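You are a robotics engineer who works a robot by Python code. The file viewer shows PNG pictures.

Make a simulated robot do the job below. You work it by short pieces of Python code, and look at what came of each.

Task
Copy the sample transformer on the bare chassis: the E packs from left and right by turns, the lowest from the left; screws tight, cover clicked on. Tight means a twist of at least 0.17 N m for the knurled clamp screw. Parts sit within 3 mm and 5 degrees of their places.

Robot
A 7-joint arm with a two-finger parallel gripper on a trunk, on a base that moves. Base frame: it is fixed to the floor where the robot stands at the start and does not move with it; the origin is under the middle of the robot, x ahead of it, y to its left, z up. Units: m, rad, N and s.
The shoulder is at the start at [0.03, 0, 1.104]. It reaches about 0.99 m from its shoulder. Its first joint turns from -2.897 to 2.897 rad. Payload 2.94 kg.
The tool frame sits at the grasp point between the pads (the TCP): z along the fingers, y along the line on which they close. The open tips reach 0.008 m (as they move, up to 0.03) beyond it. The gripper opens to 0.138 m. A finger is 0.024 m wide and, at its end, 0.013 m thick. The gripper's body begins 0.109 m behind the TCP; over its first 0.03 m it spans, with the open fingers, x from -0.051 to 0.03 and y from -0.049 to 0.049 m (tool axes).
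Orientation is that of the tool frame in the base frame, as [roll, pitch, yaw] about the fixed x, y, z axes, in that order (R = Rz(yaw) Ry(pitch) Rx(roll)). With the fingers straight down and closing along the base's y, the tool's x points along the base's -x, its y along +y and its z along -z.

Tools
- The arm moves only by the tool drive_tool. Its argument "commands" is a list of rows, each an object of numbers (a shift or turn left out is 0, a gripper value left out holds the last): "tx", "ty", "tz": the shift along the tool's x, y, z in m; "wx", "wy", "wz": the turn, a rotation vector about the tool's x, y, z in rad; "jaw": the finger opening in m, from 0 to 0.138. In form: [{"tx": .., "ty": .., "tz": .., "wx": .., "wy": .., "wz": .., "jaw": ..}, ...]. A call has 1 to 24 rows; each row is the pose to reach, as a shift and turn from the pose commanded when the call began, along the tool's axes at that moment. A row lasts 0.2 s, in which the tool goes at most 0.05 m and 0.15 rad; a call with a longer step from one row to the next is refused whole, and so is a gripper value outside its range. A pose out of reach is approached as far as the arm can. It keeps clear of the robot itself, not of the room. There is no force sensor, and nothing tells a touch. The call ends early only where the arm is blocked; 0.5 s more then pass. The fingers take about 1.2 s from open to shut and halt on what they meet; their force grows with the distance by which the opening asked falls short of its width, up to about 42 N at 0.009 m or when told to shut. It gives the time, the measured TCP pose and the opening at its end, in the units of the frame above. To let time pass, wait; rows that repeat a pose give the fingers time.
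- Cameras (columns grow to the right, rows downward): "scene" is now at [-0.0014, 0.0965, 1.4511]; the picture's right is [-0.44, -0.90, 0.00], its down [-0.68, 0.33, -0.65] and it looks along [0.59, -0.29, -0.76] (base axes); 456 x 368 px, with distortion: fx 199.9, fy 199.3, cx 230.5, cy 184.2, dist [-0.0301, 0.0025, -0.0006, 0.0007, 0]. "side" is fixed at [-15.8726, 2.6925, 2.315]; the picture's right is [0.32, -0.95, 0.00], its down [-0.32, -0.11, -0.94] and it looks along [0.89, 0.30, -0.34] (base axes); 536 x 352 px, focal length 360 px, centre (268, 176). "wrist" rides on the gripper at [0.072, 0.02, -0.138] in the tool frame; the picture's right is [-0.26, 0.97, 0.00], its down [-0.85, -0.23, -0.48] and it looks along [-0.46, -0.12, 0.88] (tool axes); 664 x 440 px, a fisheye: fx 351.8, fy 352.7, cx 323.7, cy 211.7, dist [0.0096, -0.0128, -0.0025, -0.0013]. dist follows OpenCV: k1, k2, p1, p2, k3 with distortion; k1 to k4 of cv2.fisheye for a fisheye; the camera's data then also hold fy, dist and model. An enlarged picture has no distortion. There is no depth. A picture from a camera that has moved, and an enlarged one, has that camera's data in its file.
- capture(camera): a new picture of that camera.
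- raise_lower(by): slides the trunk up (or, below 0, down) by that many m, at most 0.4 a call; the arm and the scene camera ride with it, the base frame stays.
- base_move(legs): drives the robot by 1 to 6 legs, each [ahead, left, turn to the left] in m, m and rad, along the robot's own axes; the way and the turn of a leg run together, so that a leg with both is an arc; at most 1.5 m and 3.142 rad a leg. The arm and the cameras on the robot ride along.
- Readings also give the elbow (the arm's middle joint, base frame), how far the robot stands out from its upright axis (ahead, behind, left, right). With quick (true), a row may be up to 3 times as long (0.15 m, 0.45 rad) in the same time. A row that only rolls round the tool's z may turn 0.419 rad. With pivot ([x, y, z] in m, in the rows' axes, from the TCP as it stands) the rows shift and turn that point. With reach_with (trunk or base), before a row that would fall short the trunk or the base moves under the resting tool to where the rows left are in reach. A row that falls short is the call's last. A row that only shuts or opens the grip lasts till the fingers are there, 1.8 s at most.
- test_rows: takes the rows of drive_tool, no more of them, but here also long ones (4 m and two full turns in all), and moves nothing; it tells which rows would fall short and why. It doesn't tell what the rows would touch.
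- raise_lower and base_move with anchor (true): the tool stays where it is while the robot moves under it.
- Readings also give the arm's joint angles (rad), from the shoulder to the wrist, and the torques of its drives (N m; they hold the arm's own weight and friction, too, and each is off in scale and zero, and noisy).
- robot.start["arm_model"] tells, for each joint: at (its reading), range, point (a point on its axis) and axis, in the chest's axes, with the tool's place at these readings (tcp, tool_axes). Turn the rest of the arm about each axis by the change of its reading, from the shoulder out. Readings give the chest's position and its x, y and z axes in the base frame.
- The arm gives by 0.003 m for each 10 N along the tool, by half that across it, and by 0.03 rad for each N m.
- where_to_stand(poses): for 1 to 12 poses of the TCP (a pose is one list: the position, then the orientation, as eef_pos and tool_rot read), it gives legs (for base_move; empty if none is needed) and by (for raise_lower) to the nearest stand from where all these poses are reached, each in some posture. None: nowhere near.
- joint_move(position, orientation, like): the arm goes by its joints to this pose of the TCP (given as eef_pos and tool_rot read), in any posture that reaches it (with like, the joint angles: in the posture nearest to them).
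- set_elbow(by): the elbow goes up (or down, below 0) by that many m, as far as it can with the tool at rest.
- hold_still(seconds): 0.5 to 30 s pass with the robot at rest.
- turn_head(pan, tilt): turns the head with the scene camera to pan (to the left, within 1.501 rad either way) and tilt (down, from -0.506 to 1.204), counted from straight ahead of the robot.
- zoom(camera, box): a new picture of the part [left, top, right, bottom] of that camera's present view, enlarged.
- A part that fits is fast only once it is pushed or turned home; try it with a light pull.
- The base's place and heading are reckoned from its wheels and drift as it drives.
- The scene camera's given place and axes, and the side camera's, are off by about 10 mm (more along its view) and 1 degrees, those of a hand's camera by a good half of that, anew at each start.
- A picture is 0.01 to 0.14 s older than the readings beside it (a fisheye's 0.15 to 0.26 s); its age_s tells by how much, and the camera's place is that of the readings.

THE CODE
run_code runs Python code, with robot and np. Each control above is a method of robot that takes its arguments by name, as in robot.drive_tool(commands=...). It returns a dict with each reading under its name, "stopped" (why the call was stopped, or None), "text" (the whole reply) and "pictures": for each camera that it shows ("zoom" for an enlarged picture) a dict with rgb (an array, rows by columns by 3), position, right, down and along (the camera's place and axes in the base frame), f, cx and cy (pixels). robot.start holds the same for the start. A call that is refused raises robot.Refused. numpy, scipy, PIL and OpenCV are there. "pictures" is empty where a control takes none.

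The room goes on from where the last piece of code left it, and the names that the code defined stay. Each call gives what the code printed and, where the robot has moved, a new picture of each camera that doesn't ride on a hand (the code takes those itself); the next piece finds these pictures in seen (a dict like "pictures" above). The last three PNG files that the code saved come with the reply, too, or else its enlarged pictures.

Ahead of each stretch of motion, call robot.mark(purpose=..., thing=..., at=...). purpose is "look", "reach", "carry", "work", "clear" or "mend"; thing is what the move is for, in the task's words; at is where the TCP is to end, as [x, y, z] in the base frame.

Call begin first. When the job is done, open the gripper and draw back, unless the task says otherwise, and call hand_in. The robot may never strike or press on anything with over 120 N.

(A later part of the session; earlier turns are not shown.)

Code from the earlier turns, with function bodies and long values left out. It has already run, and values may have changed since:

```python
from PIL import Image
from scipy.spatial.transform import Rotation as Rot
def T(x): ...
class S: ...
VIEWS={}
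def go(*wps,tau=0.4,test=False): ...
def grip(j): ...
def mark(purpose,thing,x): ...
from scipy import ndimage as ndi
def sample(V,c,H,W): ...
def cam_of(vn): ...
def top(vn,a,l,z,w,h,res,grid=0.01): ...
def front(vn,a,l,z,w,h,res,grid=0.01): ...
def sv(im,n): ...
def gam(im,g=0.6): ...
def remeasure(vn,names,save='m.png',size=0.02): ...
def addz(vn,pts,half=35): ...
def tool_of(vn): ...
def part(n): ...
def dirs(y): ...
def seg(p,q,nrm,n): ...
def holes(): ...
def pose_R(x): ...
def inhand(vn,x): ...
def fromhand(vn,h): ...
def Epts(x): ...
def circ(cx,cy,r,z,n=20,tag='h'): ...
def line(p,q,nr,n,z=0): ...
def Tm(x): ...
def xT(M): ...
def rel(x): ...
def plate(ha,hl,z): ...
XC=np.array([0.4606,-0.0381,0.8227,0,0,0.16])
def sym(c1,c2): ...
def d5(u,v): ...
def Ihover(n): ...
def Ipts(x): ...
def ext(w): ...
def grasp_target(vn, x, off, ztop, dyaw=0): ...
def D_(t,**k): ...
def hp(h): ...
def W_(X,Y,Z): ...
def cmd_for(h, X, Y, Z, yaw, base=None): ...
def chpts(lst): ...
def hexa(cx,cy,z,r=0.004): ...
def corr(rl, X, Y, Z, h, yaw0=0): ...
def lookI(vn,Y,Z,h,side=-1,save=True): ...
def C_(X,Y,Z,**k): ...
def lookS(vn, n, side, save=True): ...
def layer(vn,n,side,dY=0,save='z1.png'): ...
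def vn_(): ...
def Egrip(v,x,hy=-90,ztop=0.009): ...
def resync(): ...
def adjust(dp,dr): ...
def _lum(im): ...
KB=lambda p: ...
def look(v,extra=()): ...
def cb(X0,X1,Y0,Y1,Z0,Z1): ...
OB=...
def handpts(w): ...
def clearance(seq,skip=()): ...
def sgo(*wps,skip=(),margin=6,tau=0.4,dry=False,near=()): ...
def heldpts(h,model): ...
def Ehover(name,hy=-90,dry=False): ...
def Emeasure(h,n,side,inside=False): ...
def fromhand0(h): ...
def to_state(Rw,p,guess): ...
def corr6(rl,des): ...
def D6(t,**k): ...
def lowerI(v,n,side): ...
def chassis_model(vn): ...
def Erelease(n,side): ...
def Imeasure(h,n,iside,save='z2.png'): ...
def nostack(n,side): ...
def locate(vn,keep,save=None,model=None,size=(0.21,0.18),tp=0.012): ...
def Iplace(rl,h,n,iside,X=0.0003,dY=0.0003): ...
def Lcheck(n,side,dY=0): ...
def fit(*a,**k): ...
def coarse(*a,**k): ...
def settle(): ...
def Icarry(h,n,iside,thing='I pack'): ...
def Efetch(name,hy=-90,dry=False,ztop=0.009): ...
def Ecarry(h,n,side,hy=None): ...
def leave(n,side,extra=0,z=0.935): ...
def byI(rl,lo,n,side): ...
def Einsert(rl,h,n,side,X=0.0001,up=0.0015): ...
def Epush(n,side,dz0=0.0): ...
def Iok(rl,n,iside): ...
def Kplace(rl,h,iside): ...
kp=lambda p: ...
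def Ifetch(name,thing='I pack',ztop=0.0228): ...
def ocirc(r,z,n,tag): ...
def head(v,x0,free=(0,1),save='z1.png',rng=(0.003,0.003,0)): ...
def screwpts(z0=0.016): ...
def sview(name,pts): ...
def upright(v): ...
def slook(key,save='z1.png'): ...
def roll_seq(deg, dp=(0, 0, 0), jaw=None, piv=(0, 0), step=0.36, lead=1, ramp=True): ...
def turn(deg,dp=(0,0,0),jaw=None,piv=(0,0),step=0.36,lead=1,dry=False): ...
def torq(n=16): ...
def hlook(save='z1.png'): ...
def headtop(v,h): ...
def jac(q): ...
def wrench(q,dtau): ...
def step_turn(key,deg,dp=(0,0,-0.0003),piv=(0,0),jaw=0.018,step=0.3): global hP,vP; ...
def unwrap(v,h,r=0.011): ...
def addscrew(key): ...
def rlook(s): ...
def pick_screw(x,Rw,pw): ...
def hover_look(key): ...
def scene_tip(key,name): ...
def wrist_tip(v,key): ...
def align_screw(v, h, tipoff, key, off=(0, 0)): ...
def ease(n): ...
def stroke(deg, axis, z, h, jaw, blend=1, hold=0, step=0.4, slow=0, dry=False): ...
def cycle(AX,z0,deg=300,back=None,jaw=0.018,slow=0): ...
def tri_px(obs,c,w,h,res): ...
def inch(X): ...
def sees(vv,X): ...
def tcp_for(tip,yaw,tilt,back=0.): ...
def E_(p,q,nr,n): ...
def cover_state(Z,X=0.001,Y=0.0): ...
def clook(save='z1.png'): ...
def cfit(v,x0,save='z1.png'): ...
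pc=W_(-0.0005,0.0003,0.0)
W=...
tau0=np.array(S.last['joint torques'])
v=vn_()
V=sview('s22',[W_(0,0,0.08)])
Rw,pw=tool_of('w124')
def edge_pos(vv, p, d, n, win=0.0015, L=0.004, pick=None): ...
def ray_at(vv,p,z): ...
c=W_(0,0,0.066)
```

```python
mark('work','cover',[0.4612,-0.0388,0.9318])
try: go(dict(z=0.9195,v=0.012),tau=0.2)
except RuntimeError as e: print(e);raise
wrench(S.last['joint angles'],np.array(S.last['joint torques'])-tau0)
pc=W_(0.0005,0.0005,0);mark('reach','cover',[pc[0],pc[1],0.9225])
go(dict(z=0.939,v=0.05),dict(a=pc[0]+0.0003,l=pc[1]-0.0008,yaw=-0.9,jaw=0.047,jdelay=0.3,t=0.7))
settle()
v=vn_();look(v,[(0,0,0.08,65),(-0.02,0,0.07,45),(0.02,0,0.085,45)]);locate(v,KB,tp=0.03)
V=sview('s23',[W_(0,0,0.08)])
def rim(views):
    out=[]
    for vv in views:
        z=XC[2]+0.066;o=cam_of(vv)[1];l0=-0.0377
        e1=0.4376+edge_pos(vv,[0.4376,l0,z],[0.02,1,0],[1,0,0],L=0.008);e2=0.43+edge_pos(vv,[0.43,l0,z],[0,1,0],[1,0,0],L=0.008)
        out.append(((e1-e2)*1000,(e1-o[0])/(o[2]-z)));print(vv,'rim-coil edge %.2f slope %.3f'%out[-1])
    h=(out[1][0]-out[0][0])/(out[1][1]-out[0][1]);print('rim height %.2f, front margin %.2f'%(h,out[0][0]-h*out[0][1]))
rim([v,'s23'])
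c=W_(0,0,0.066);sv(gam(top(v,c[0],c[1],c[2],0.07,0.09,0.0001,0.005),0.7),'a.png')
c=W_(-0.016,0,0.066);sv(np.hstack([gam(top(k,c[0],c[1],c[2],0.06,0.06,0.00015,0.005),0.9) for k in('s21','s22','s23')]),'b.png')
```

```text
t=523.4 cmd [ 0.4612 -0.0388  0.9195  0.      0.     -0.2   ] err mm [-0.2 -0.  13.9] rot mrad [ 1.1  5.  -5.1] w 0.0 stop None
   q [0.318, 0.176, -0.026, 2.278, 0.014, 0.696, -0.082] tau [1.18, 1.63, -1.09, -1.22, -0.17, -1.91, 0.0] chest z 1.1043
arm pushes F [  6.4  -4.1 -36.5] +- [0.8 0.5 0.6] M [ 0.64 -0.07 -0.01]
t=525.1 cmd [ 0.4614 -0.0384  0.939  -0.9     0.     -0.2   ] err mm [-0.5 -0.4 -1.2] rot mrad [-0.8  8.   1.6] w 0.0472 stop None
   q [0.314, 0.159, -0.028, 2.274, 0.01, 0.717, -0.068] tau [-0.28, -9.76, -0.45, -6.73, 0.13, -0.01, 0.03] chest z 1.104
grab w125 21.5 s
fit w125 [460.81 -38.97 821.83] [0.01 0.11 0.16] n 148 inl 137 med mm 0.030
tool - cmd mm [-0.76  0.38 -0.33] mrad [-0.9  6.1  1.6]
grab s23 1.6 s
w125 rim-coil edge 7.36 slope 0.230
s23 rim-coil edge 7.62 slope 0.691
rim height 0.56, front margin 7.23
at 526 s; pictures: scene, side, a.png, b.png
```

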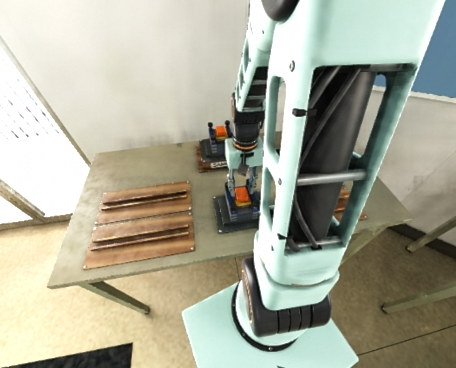

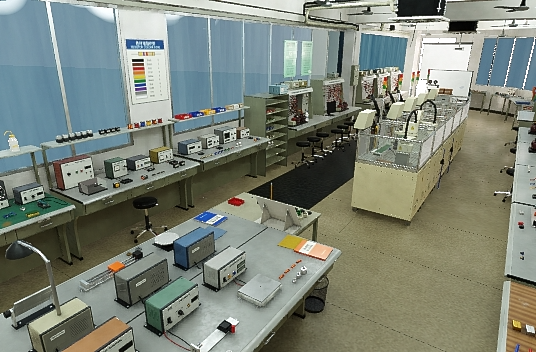

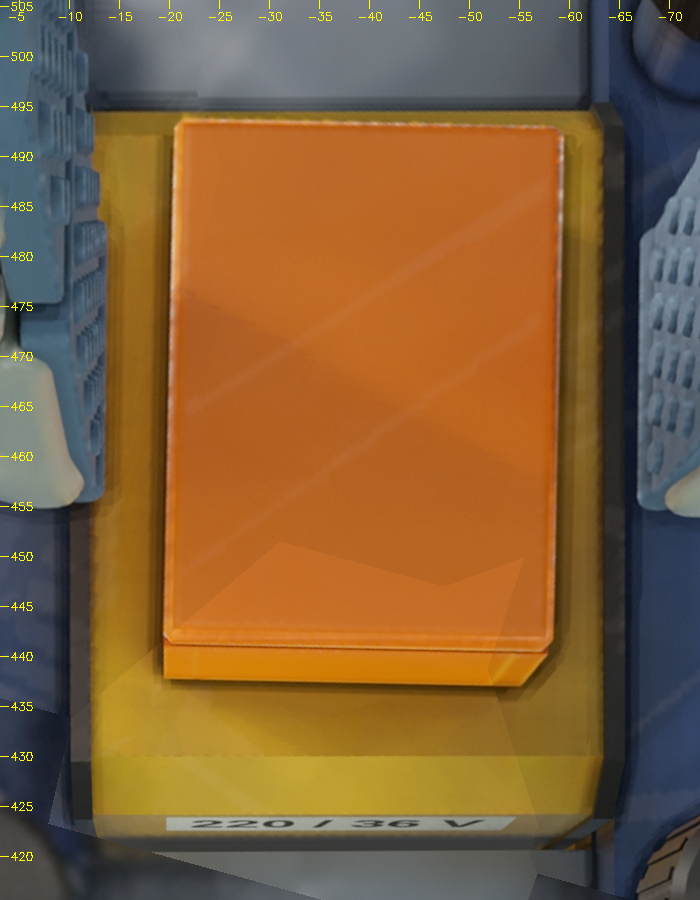

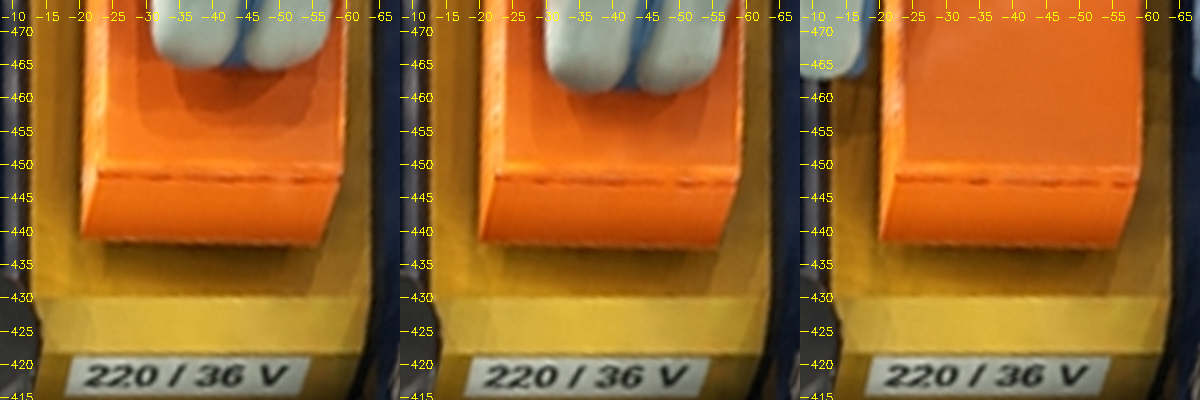

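```python
OB['cover']=(W_(-0.024,-0.018,0.066),W_(0.025,0.0185,0.083))
sgo(dict(z=0.9235,l=-0.0383,v=0.05),near=('cover','coil','pins'))
grip(0.0318)
tau0=np.array(S.last['joint torques']);z0=S.last['eef_pos'][2]
mark('work','cover',[S.x[0],S.x[1],0.926])
go(dict(dz=0.0026,v=0.008),tau=0.2)
t1=np.array(S.last['joint torques']);settle()
wrench(S.last['joint angles'],(np.array(S.last['joint torques'])+t1)/2-tau0);print('rise by reading',round((S.last['eef_pos'][2]-z0)*1000,1))
v=vn_();look(v,[(0,0,0.08,65),(-0.02,0,0.07,45),(0.02,0,0.085,45)]);locate(v,KB,tp=0.03)
V=sview('s24',[W_(0,0,0.08)])
rim([v,'s24'])
c=W_(-0.016,0,0.066);sv(np.hstack([gam(top(k,c[0],c[1],c[2],0.06,0.06,0.00015,0.005),0.9) for k in('s21','s23','s24')]),'b.png')
```

```text
4 rows; clearance mm {'coil': 3.8, 'pins': 8.7, 'stack': 23.6, 'barR': 15.6, 'barL': 15.8, 'sRB': 24.3, 'sRF': 24.6, 'sLB': 23.0, 'cover': 4.6}
t=526.7 cmd [ 0.4614 -0.0383  0.9235 -0.9     0.     -0.2   ] err mm [0.2 0.3 0.2] rot mrad [-0.8  8.   1.6] w 0.0472 stop None
   q [0.314, 0.194, -0.028, 2.288, 0.014, 0.67, -0.072] tau [-0.43, -9.84, 0.06, -5.9, 0.12, -0.01, -0.02] chest z 1.104
t=527.3 cmd [ 0.4614 -0.0383  0.9235 -0.9     0.     -0.2   ] err mm [-0.   0.5  0.3] rot mrad [-0.8  8.   1.6] w 0.0355 stop None
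   q [0.314, 0.192, -0.028, 2.288, 0.012, 0.67, -0.07] tau [-0.27, -9.49, -0.76, -6.38, 0.08, -0.12, -0.04] chest z 1.104
t=528.0 cmd [ 0.4614 -0.0383  0.9261 -0.9     0.     -0.2   ] err mm [-0.   0.5 -2.3] rot mrad [-0.7 10.   1.6] w 0.0355 stop None
   q [0.314, 0.192, -0.028, 2.288, 0.012, 0.672, -0.07] tau [-0.66, -11.51, -0.62, -7.4, 0.0, 0.15, 0.04] chest z 1.1039
arm pushes F [-0.6  0.7  3.5] +- [0.8 0.5 0.6] M [-0.16  0.02 -0.02]
rise by reading 3.6
grab w126 22.0 s
fit w126 [461.4  -38.69 826.44] [0.04 0.11 0.3 ] n 140 inl 135 med mm 0.033
tool - cmd mm [-1.14  0.52 -2.45] mrad [-1.4  6.1  1.1]
grab s24 1.6 s
w126 rim-coil edge 7.44 slope 0.252
s24 rim-coil edge 8.94 slope 0.694
rim height 3.40, front margin 6.58
at 529 s; pictures: scene, side, b.png
```

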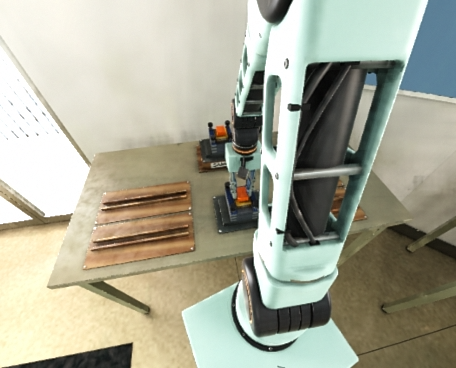

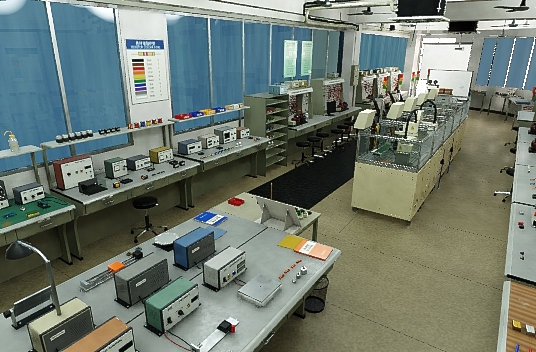

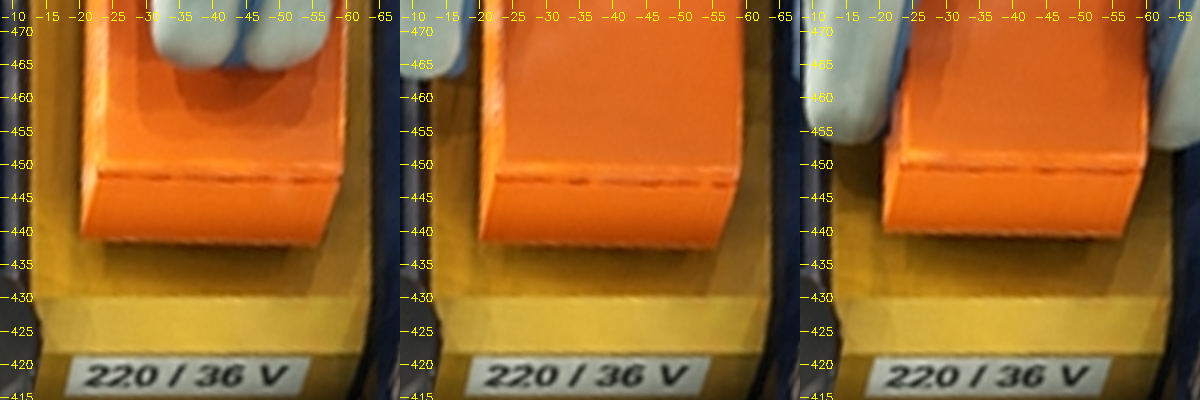

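```python
mark('mend','cover',[S.x[0],S.x[1],0.938])
go(dict(dz=0.013,v=0.05,yaw=0.2,jaw=0.0))
settle()
v=vn_();look(v,[(0,0,0.09,65),(-0.02,0,0.08,45),(0.02,0,0.1,45)]);locate(v,KB,tp=0.03)
V=sview('s25',[W_(0,0,0.085)])
x,rl=cfit(v,np.r_[W_(0.0,0.0003,0.0825),0,0,0]);HC=inhand(v,x);print(np.round(HC[1]*1000,2),np.round(Rot.from_matrix(HC[0]).as_euler('xyz',degrees=True),2))
x5,r5=cfit('w125',np.r_[W_(0.0005,0.0003,0.067),0,0,-1.1],save='z2.png')
c=W_(0,0,0.066);sv(gam(top(v,c[0],c[1],c[2],0.07,0.09,0.0001,0.005),0.7),'a.png')
```

```text
t=529.7 cmd [ 0.4614 -0.0383  0.9391  0.2     0.     -0.2   ] err mm [ 1.1 -0.1 -1.6] rot mrad [ 0.1  8.  -3.6] w 0.0355 stop None
   q [0.314, 0.161, -0.026, 2.272, 0.01, 0.717, -0.084] tau [-0.31, -9.35, -0.44, -7.2, 0.14, 0.06, -0.04] chest z 1.104
grab w127 23.5 s
fit w127 [460.62 -38.17 821.33] [0.02 0.15 0.1 ] n 141 inl 130 med mm 0.016
tool - cmd mm [ 0.64  0.08 -0.33] mrad [-0.3  5.4 -2.6]
grab s25 1.8 s
fit w127 [462.24 -38.06 906.08] [ 0.1   0.55 -0.07] n 64 inl 64 med mm 0.028
in chassis mm [ 1.64  0.03 83.38] deg [ 0.1   0.55 -0.23]
[-0.38  0.05 32.69] [ 179.92   -0.24 -179.88]
fit w125 [460.59 -37.58 890.79] [-0.22  0.47 -1.13] n 66 inl 61 med mm 0.023
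in chassis mm [-0.01  0.52 68.09] deg [-0.22  0.47 -1.29]
at 530 s; pictures: scene, side, z1.png, z2.png, a.png
```

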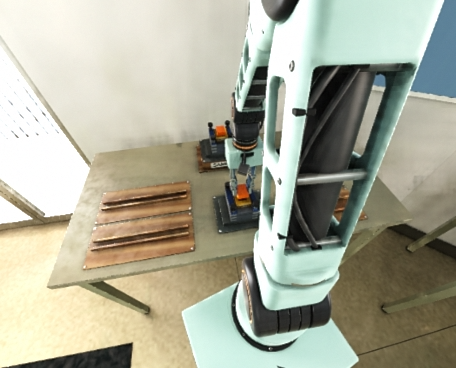

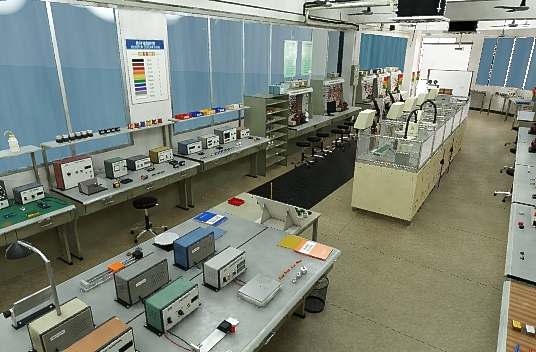

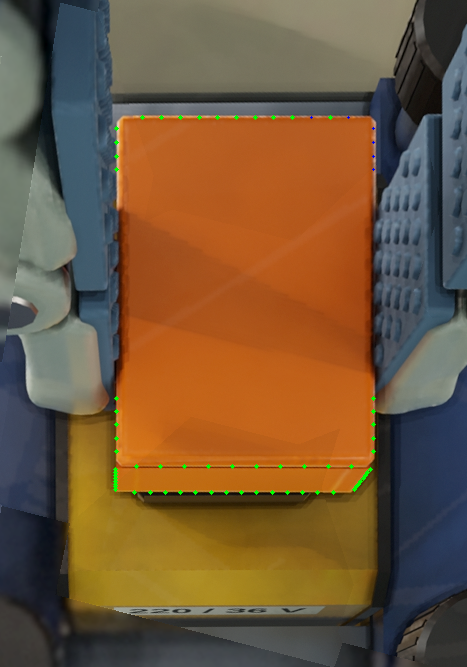

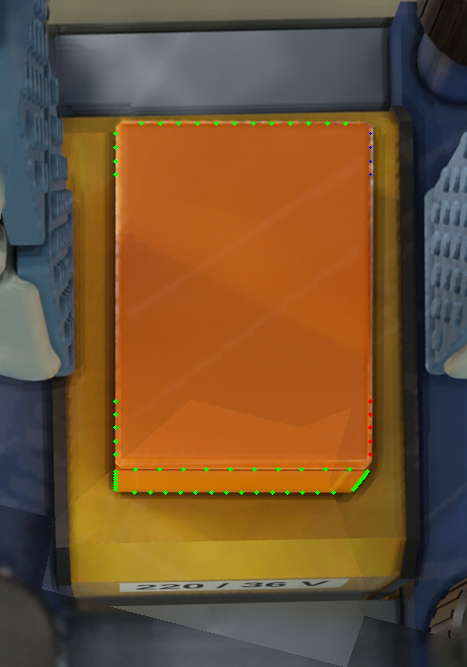

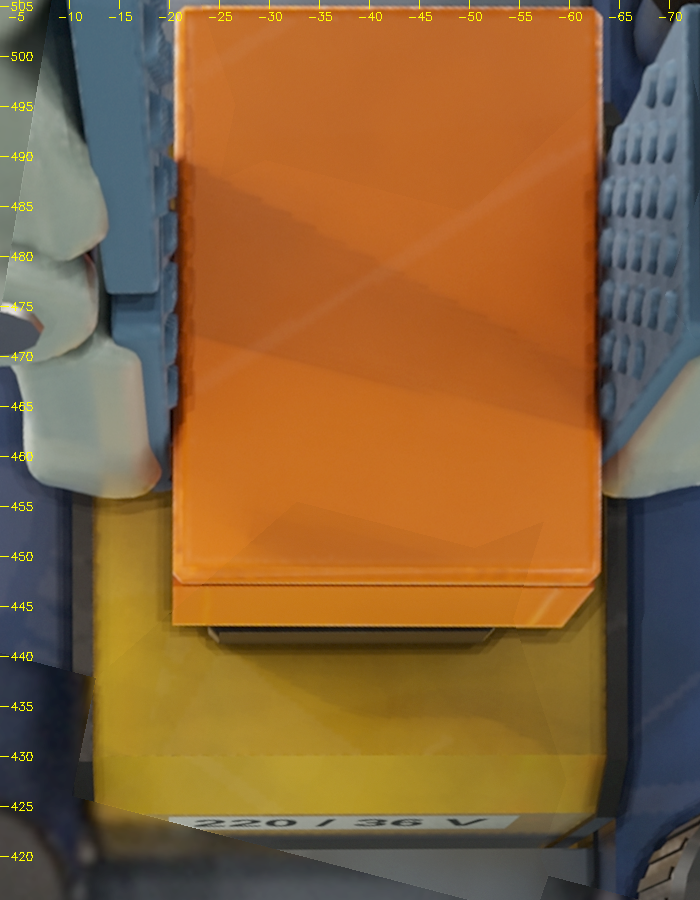

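```python
tau0=np.array([-0.35,-9.7,-0.3,-6.2,0.1,-0.05,-0.02])
mark('work','cover',[S.x[0]-0.0007,S.x[1],0.9238])
try: go(dict(da=-0.0007,dl=0.0001,dyaw=0.2,z=0.9275,v=0.035),dict(z=0.9148,v=0.018))
except RuntimeError as e: print(e)
settle()
wrench(S.last['joint angles'],np.array(S.last['joint torques'])-tau0);print(np.round((T(S.last['eef_pos'])-S.x[:3])*1000,1))
def coverlook(sn,Z=0.068):
    v=vn_();look(v,[(0,0,0.08,65),(-0.02,0,0.07,45),(0.02,0,0.085,45)]);V=VIEWS[v];pc=V['pc'];V['pc']=V['p'].copy();locate(v,KB,tp=0.03);V['pc']=pc
    Rw,pw=tool_of(v);print('tool-cmd',np.round((pw-T(pc))*1000,2))
    sview(sn,[W_(0,0,0.08)]);rim([v,sn])
    x,rl=cfit(v,np.r_[W_(0.0003,0.0002,Z),0,0.4,0]);h=inhand(v,x);print('in hand',np.round(h[1]*1000,2))
    return v,x,rl,pw
v,x,rl,pw=coverlook('s26')
c=W_(-0.016,0,0.066);sv(np.hstack([gam(top(k,c[0],c[1],c[2],0.06,0.06,0.00015,0.005),0.9) for k in('s21','s23','s26')]),'b.png')
```

```text
t=531.9 cmd [ 0.4607 -0.0382  0.9148  0.4     0.     -0.2   ] err mm [-0.9 -0.3 10. ] rot mrad [ 0.1  8.  -7. ] w 0.0355 stop None
   q [0.314, 0.195, -0.026, 2.286, 0.014, 0.668, -0.087] tau [-0.72, -2.98, -0.43, -2.92, 0.1, -0.79, 0.01] chest z 1.1038
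arm pushes F [  3.2  -0.8 -18.5] +- [0.8 0.5 0.6] M [ 0.18  0.25 -0.02]
[-0.9 -0.3 10. ]
grab w128 23.8 s
fit w128 [459.67 -38.79 823.9 ] [0.01 0.13 0.07] n 139 inl 123 med mm 0.034
tool - cmd mm [ 0.7  0.7 -1.2] mrad [-0.   5.8 -5.5]
tool-cmd [-0.18  0.38  8.8 ]
grab s26 1.6 s
w128 rim-coil edge 7.38 slope 0.254
s26 rim-coil edge 7.52 slope 0.694
rim height 0.32, front margin 7.30
fit w128 [460.56 -37.72 891.68] [-0.29  0.28 -0.24] n 66 inl 63 med mm 0.041
in chassis mm [-0.04  0.38 68.98] deg [-0.29  0.28 -0.4 ]
in hand [-0.22 -0.02 31.93]
at 532 s; pictures: scene, side, z1.png, b.png
```

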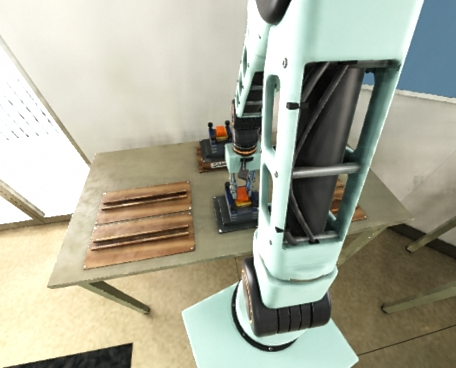

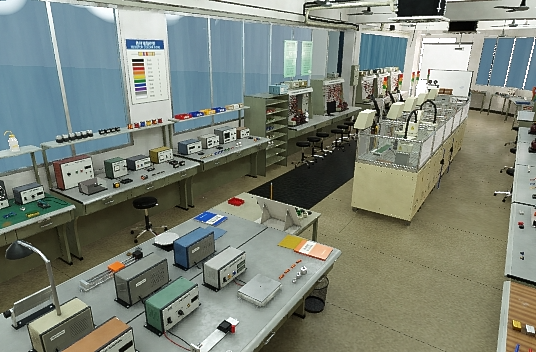

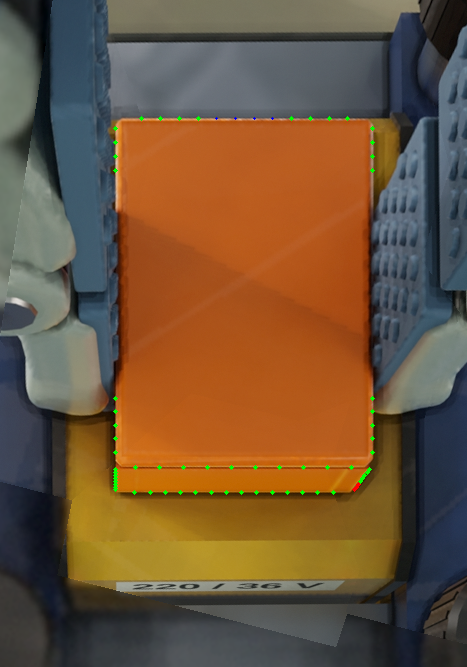

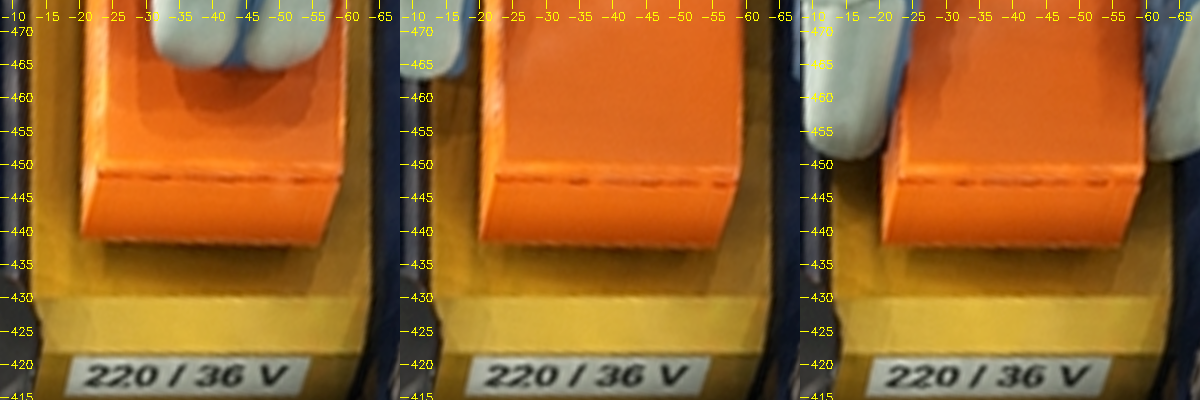

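```python
mark('work','cover',[S.x[0],S.x[1],0.926])
go(dict(z=0.9235,da=-0.0003,v=0.025),dict(z=0.9260,v=0.008),tau=0.2)
t1=np.array(S.last['joint torques']);wrench(S.last['joint angles'],t1-tau0)
settle();print(S.last['joint torques'],np.round((T(S.last['eef_pos'])-S.x[:3])*1000,1))
wrench(S.last['joint angles'],np.array(S.last['joint torques'])-tau0)
v,x,rl,pw=coverlook('s27')
c=W_(-0.016,0,0.066);sv(np.hstack([gam(top(k,c[0],c[1],c[2],0.06,0.06,0.00015,0.005),0.9) for k in('s24','s26','s27')]),'b.png')
```

```text
t=533.5 cmd [ 0.4604 -0.0382  0.926   0.4     0.     -0.2   ] err mm [-0.5 -0.3 -1.2] rot mrad [ 2.1  8.  -7.1] w 0.0355 stop None
   q [0.314, 0.19, -0.028, 2.29, 0.014, 0.668, -0.087] tau [-0.37, -10.52, -0.25, -7.47, 0.09, 0.11, 0.0] chest z 1.1041
arm pushes F [2.3 0.  3.5] +- [0.8 0.5 0.6] M [-0.03  0.79 -0.02]
[-0.12, -11.19, -0.64, -7.73, 0.1, 0.07, 0.01] [-0.5 -0.3 -1.2]
arm pushes F [ 1.6 -0.8  5.1] +- [0.8 0.5 0.6] M [ 0.19  0.54 -0.03]
grab w129 23.9 s
fit w129 [459.84 -38.79 823.89] [0.01 0.11 0.09] n 146 inl 134 med mm 0.036
tool - cmd mm [ 0.56  0.71 -1.19] mrad [-0.2  6.  -5.8]
tool-cmd [ 0.08  0.42 -2.39]
grab s27 2.3 s
w129 rim-coil edge 7.40 slope 0.254
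s27 rim-coil edge 7.60 slope 0.690
rim height 0.46, front margin 7.28
fit w129 [460.51 -37.69 891.68] [-0.33  0.31 -0.25] n 66 inl 64 med mm 0.040
in chassis mm [-0.09  0.41 68.98] deg [-0.33  0.31 -0.41]
in hand [-0.23 -0.02 31.93]
at 534 s; pictures: scene, side, z1.png, b.png
```

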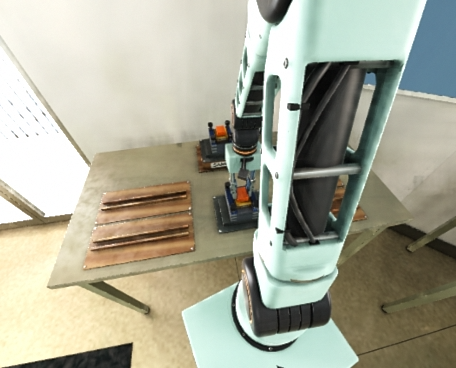

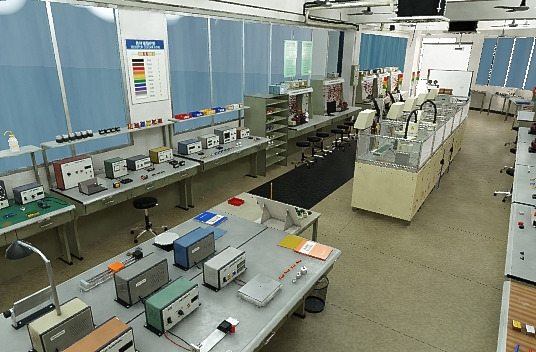

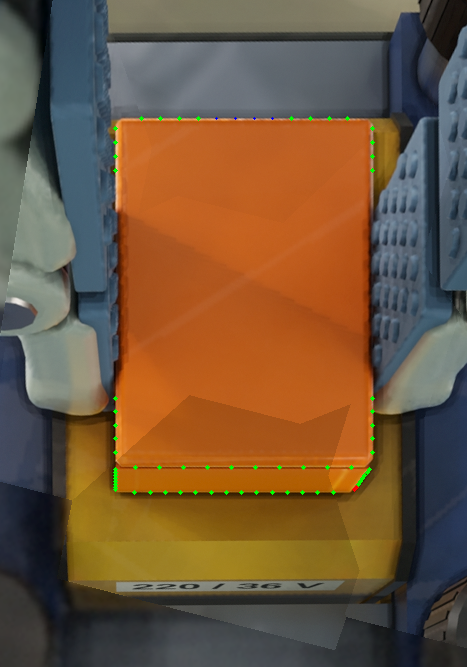

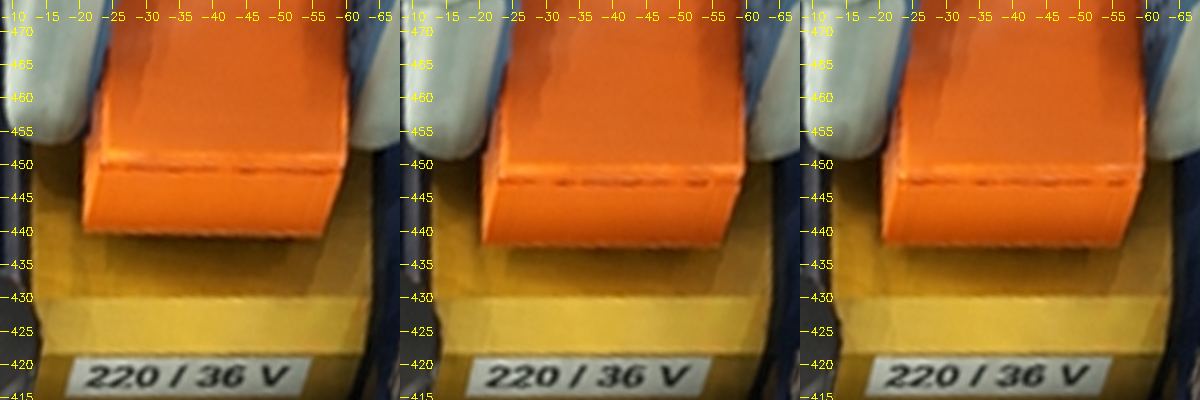

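```python
mark('clear','cover',[0.43,-0.09,1.06])
sgo(dict(dz=-0.002,jaw=0.05,t=0.2),dict(t=0.6),dict(z=0.975,v=0.12),dict(a=0.43,l=-0.09,z=1.06,yaw=0,roll=0,v=0.18),near=('coil','pins'),skip=('cover',),tau=0.3)
settle()
v=vn_();look(v,[(0,0,0.08,45),(-0.05,0,0.03,50),(0,-0.05,0.03,50),(0,0.04,0.06,45),(0.04,0,0.06,45)]);locate(v,KB,tp=0.03)
V=sview('s28',[W_(0,0,0.05),(0.76,-0.017,0.91)]);rim([v,'s28'])
sv(np.hstack([gam(z['rgb'],0.8) for z in V['zs']]),'a.png')
c=W_(0,0,0.056);sv(gam(top(v,c[0],c[1],c[2],0.16,0.16,0.0002,0.01),0.7),'b.png')
im=VIEWS[v]['full']['rgb'];Image.fromarray(im).resize((996,660),Image.LANCZOS).save('w.png')
```

```text
11 rows; clearance mm {'coil': 4.2, 'pins': 3.2, 'stack': 24.0, 'barR': 16.2, 'barL': 16.4, 'sLF': 24.1, 'sRB': 24.5, 'sRF': 24.4, 'sLB': 24.8}
t=537.1 cmd [ 0.43 -0.09  1.06  0.    0.    0.  ] err mm [1.3 0.8 0.9] rot mrad [-0.6  4.  -0.1] w 0.0503 stop None
   q [0.386, -0.11, -0.11, 2.162, -0.014, 1.091, -0.222] tau [-1.03, -5.88, 0.01, -8.58, 0.08, 0.0, 0.01] chest z 1.1043
grab w130 28.0 s
fit w130 [460.94 -38.85 822.44] [-0.01  0.12  0.13] n 152 inl 141 med mm 0.036
tool - cmd mm [0.71 1.55 0.79] mrad [-2.4  4.   0.4]
grab s28 2.7 s
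w130 rim-coil edge 7.34 slope 0.238
s28 rim-coil edge 7.62 slope 0.691
rim height 0.62, front margin 7.19
at 538 s; pictures: scene, side, a.png, b.png, w.png
```

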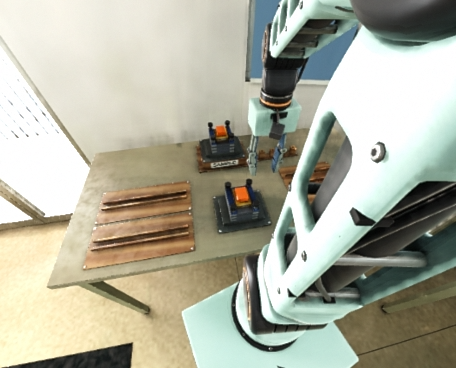

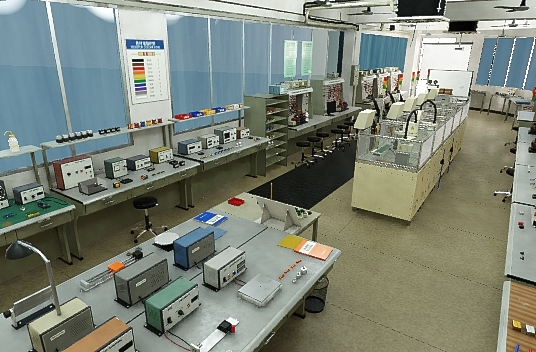

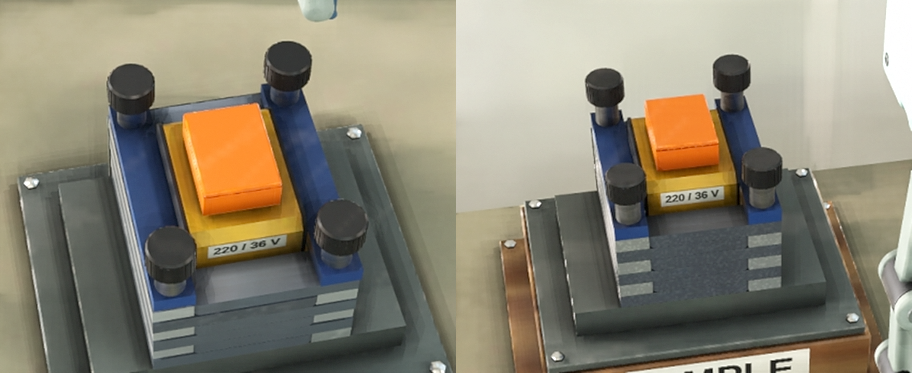

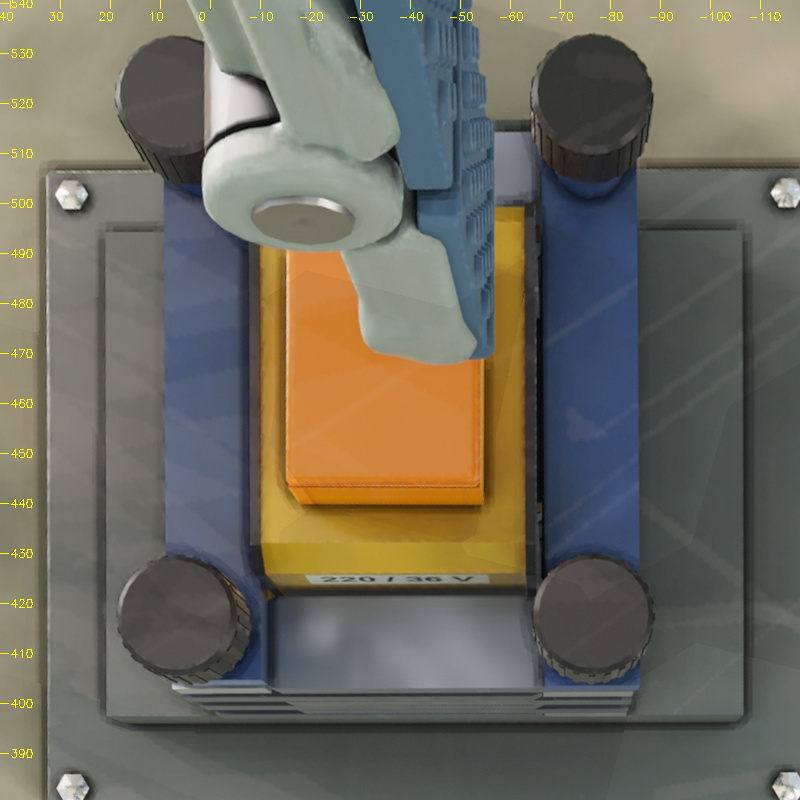

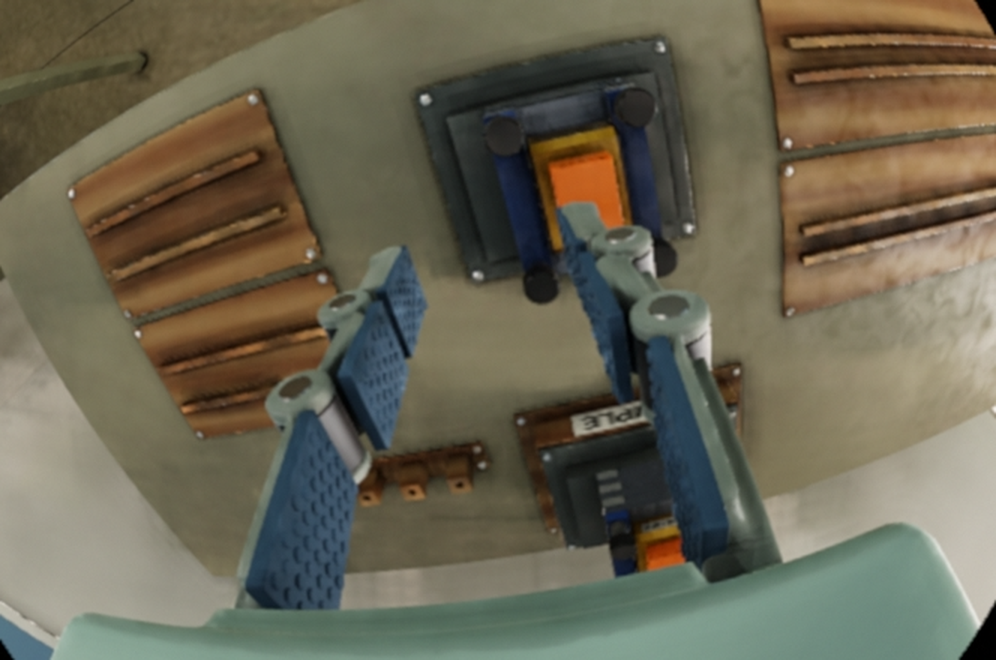

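```python
addz('s28',[tuple(W_(-0.057,0,0.025))+(22,)])
p=W_(-0.057,0,0.035)
a=gam(front('s28',p[0],p[1],p[2],0.12,0.10,0.00022,0.01),0.7)
b=gam(front('s28',0.7255,-0.018,0.897,0.12,0.10,0.00022,0.01),0.7)
sv(np.hstack([a,b]),'a.png')
```

```text
at 538 s; pictures: a.png
```

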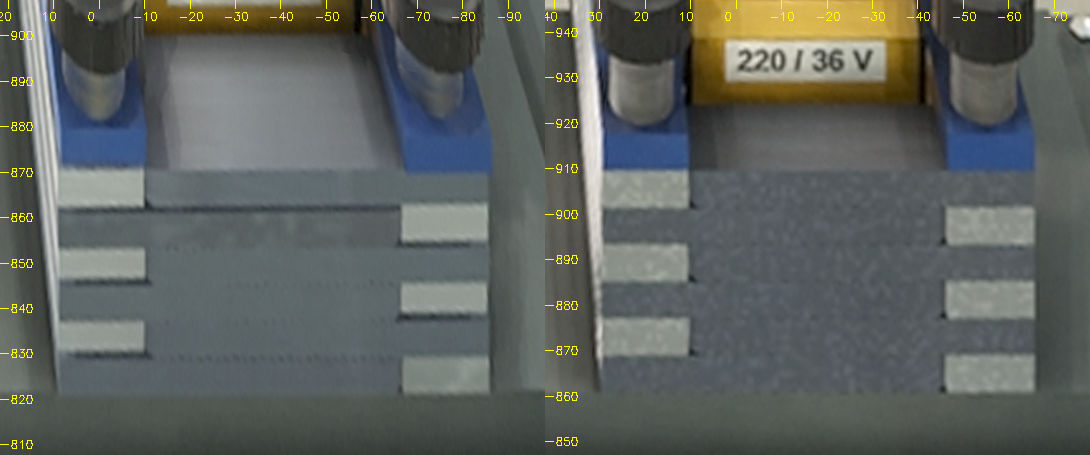

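Request:
hand_in()

```text
Handed in.
```

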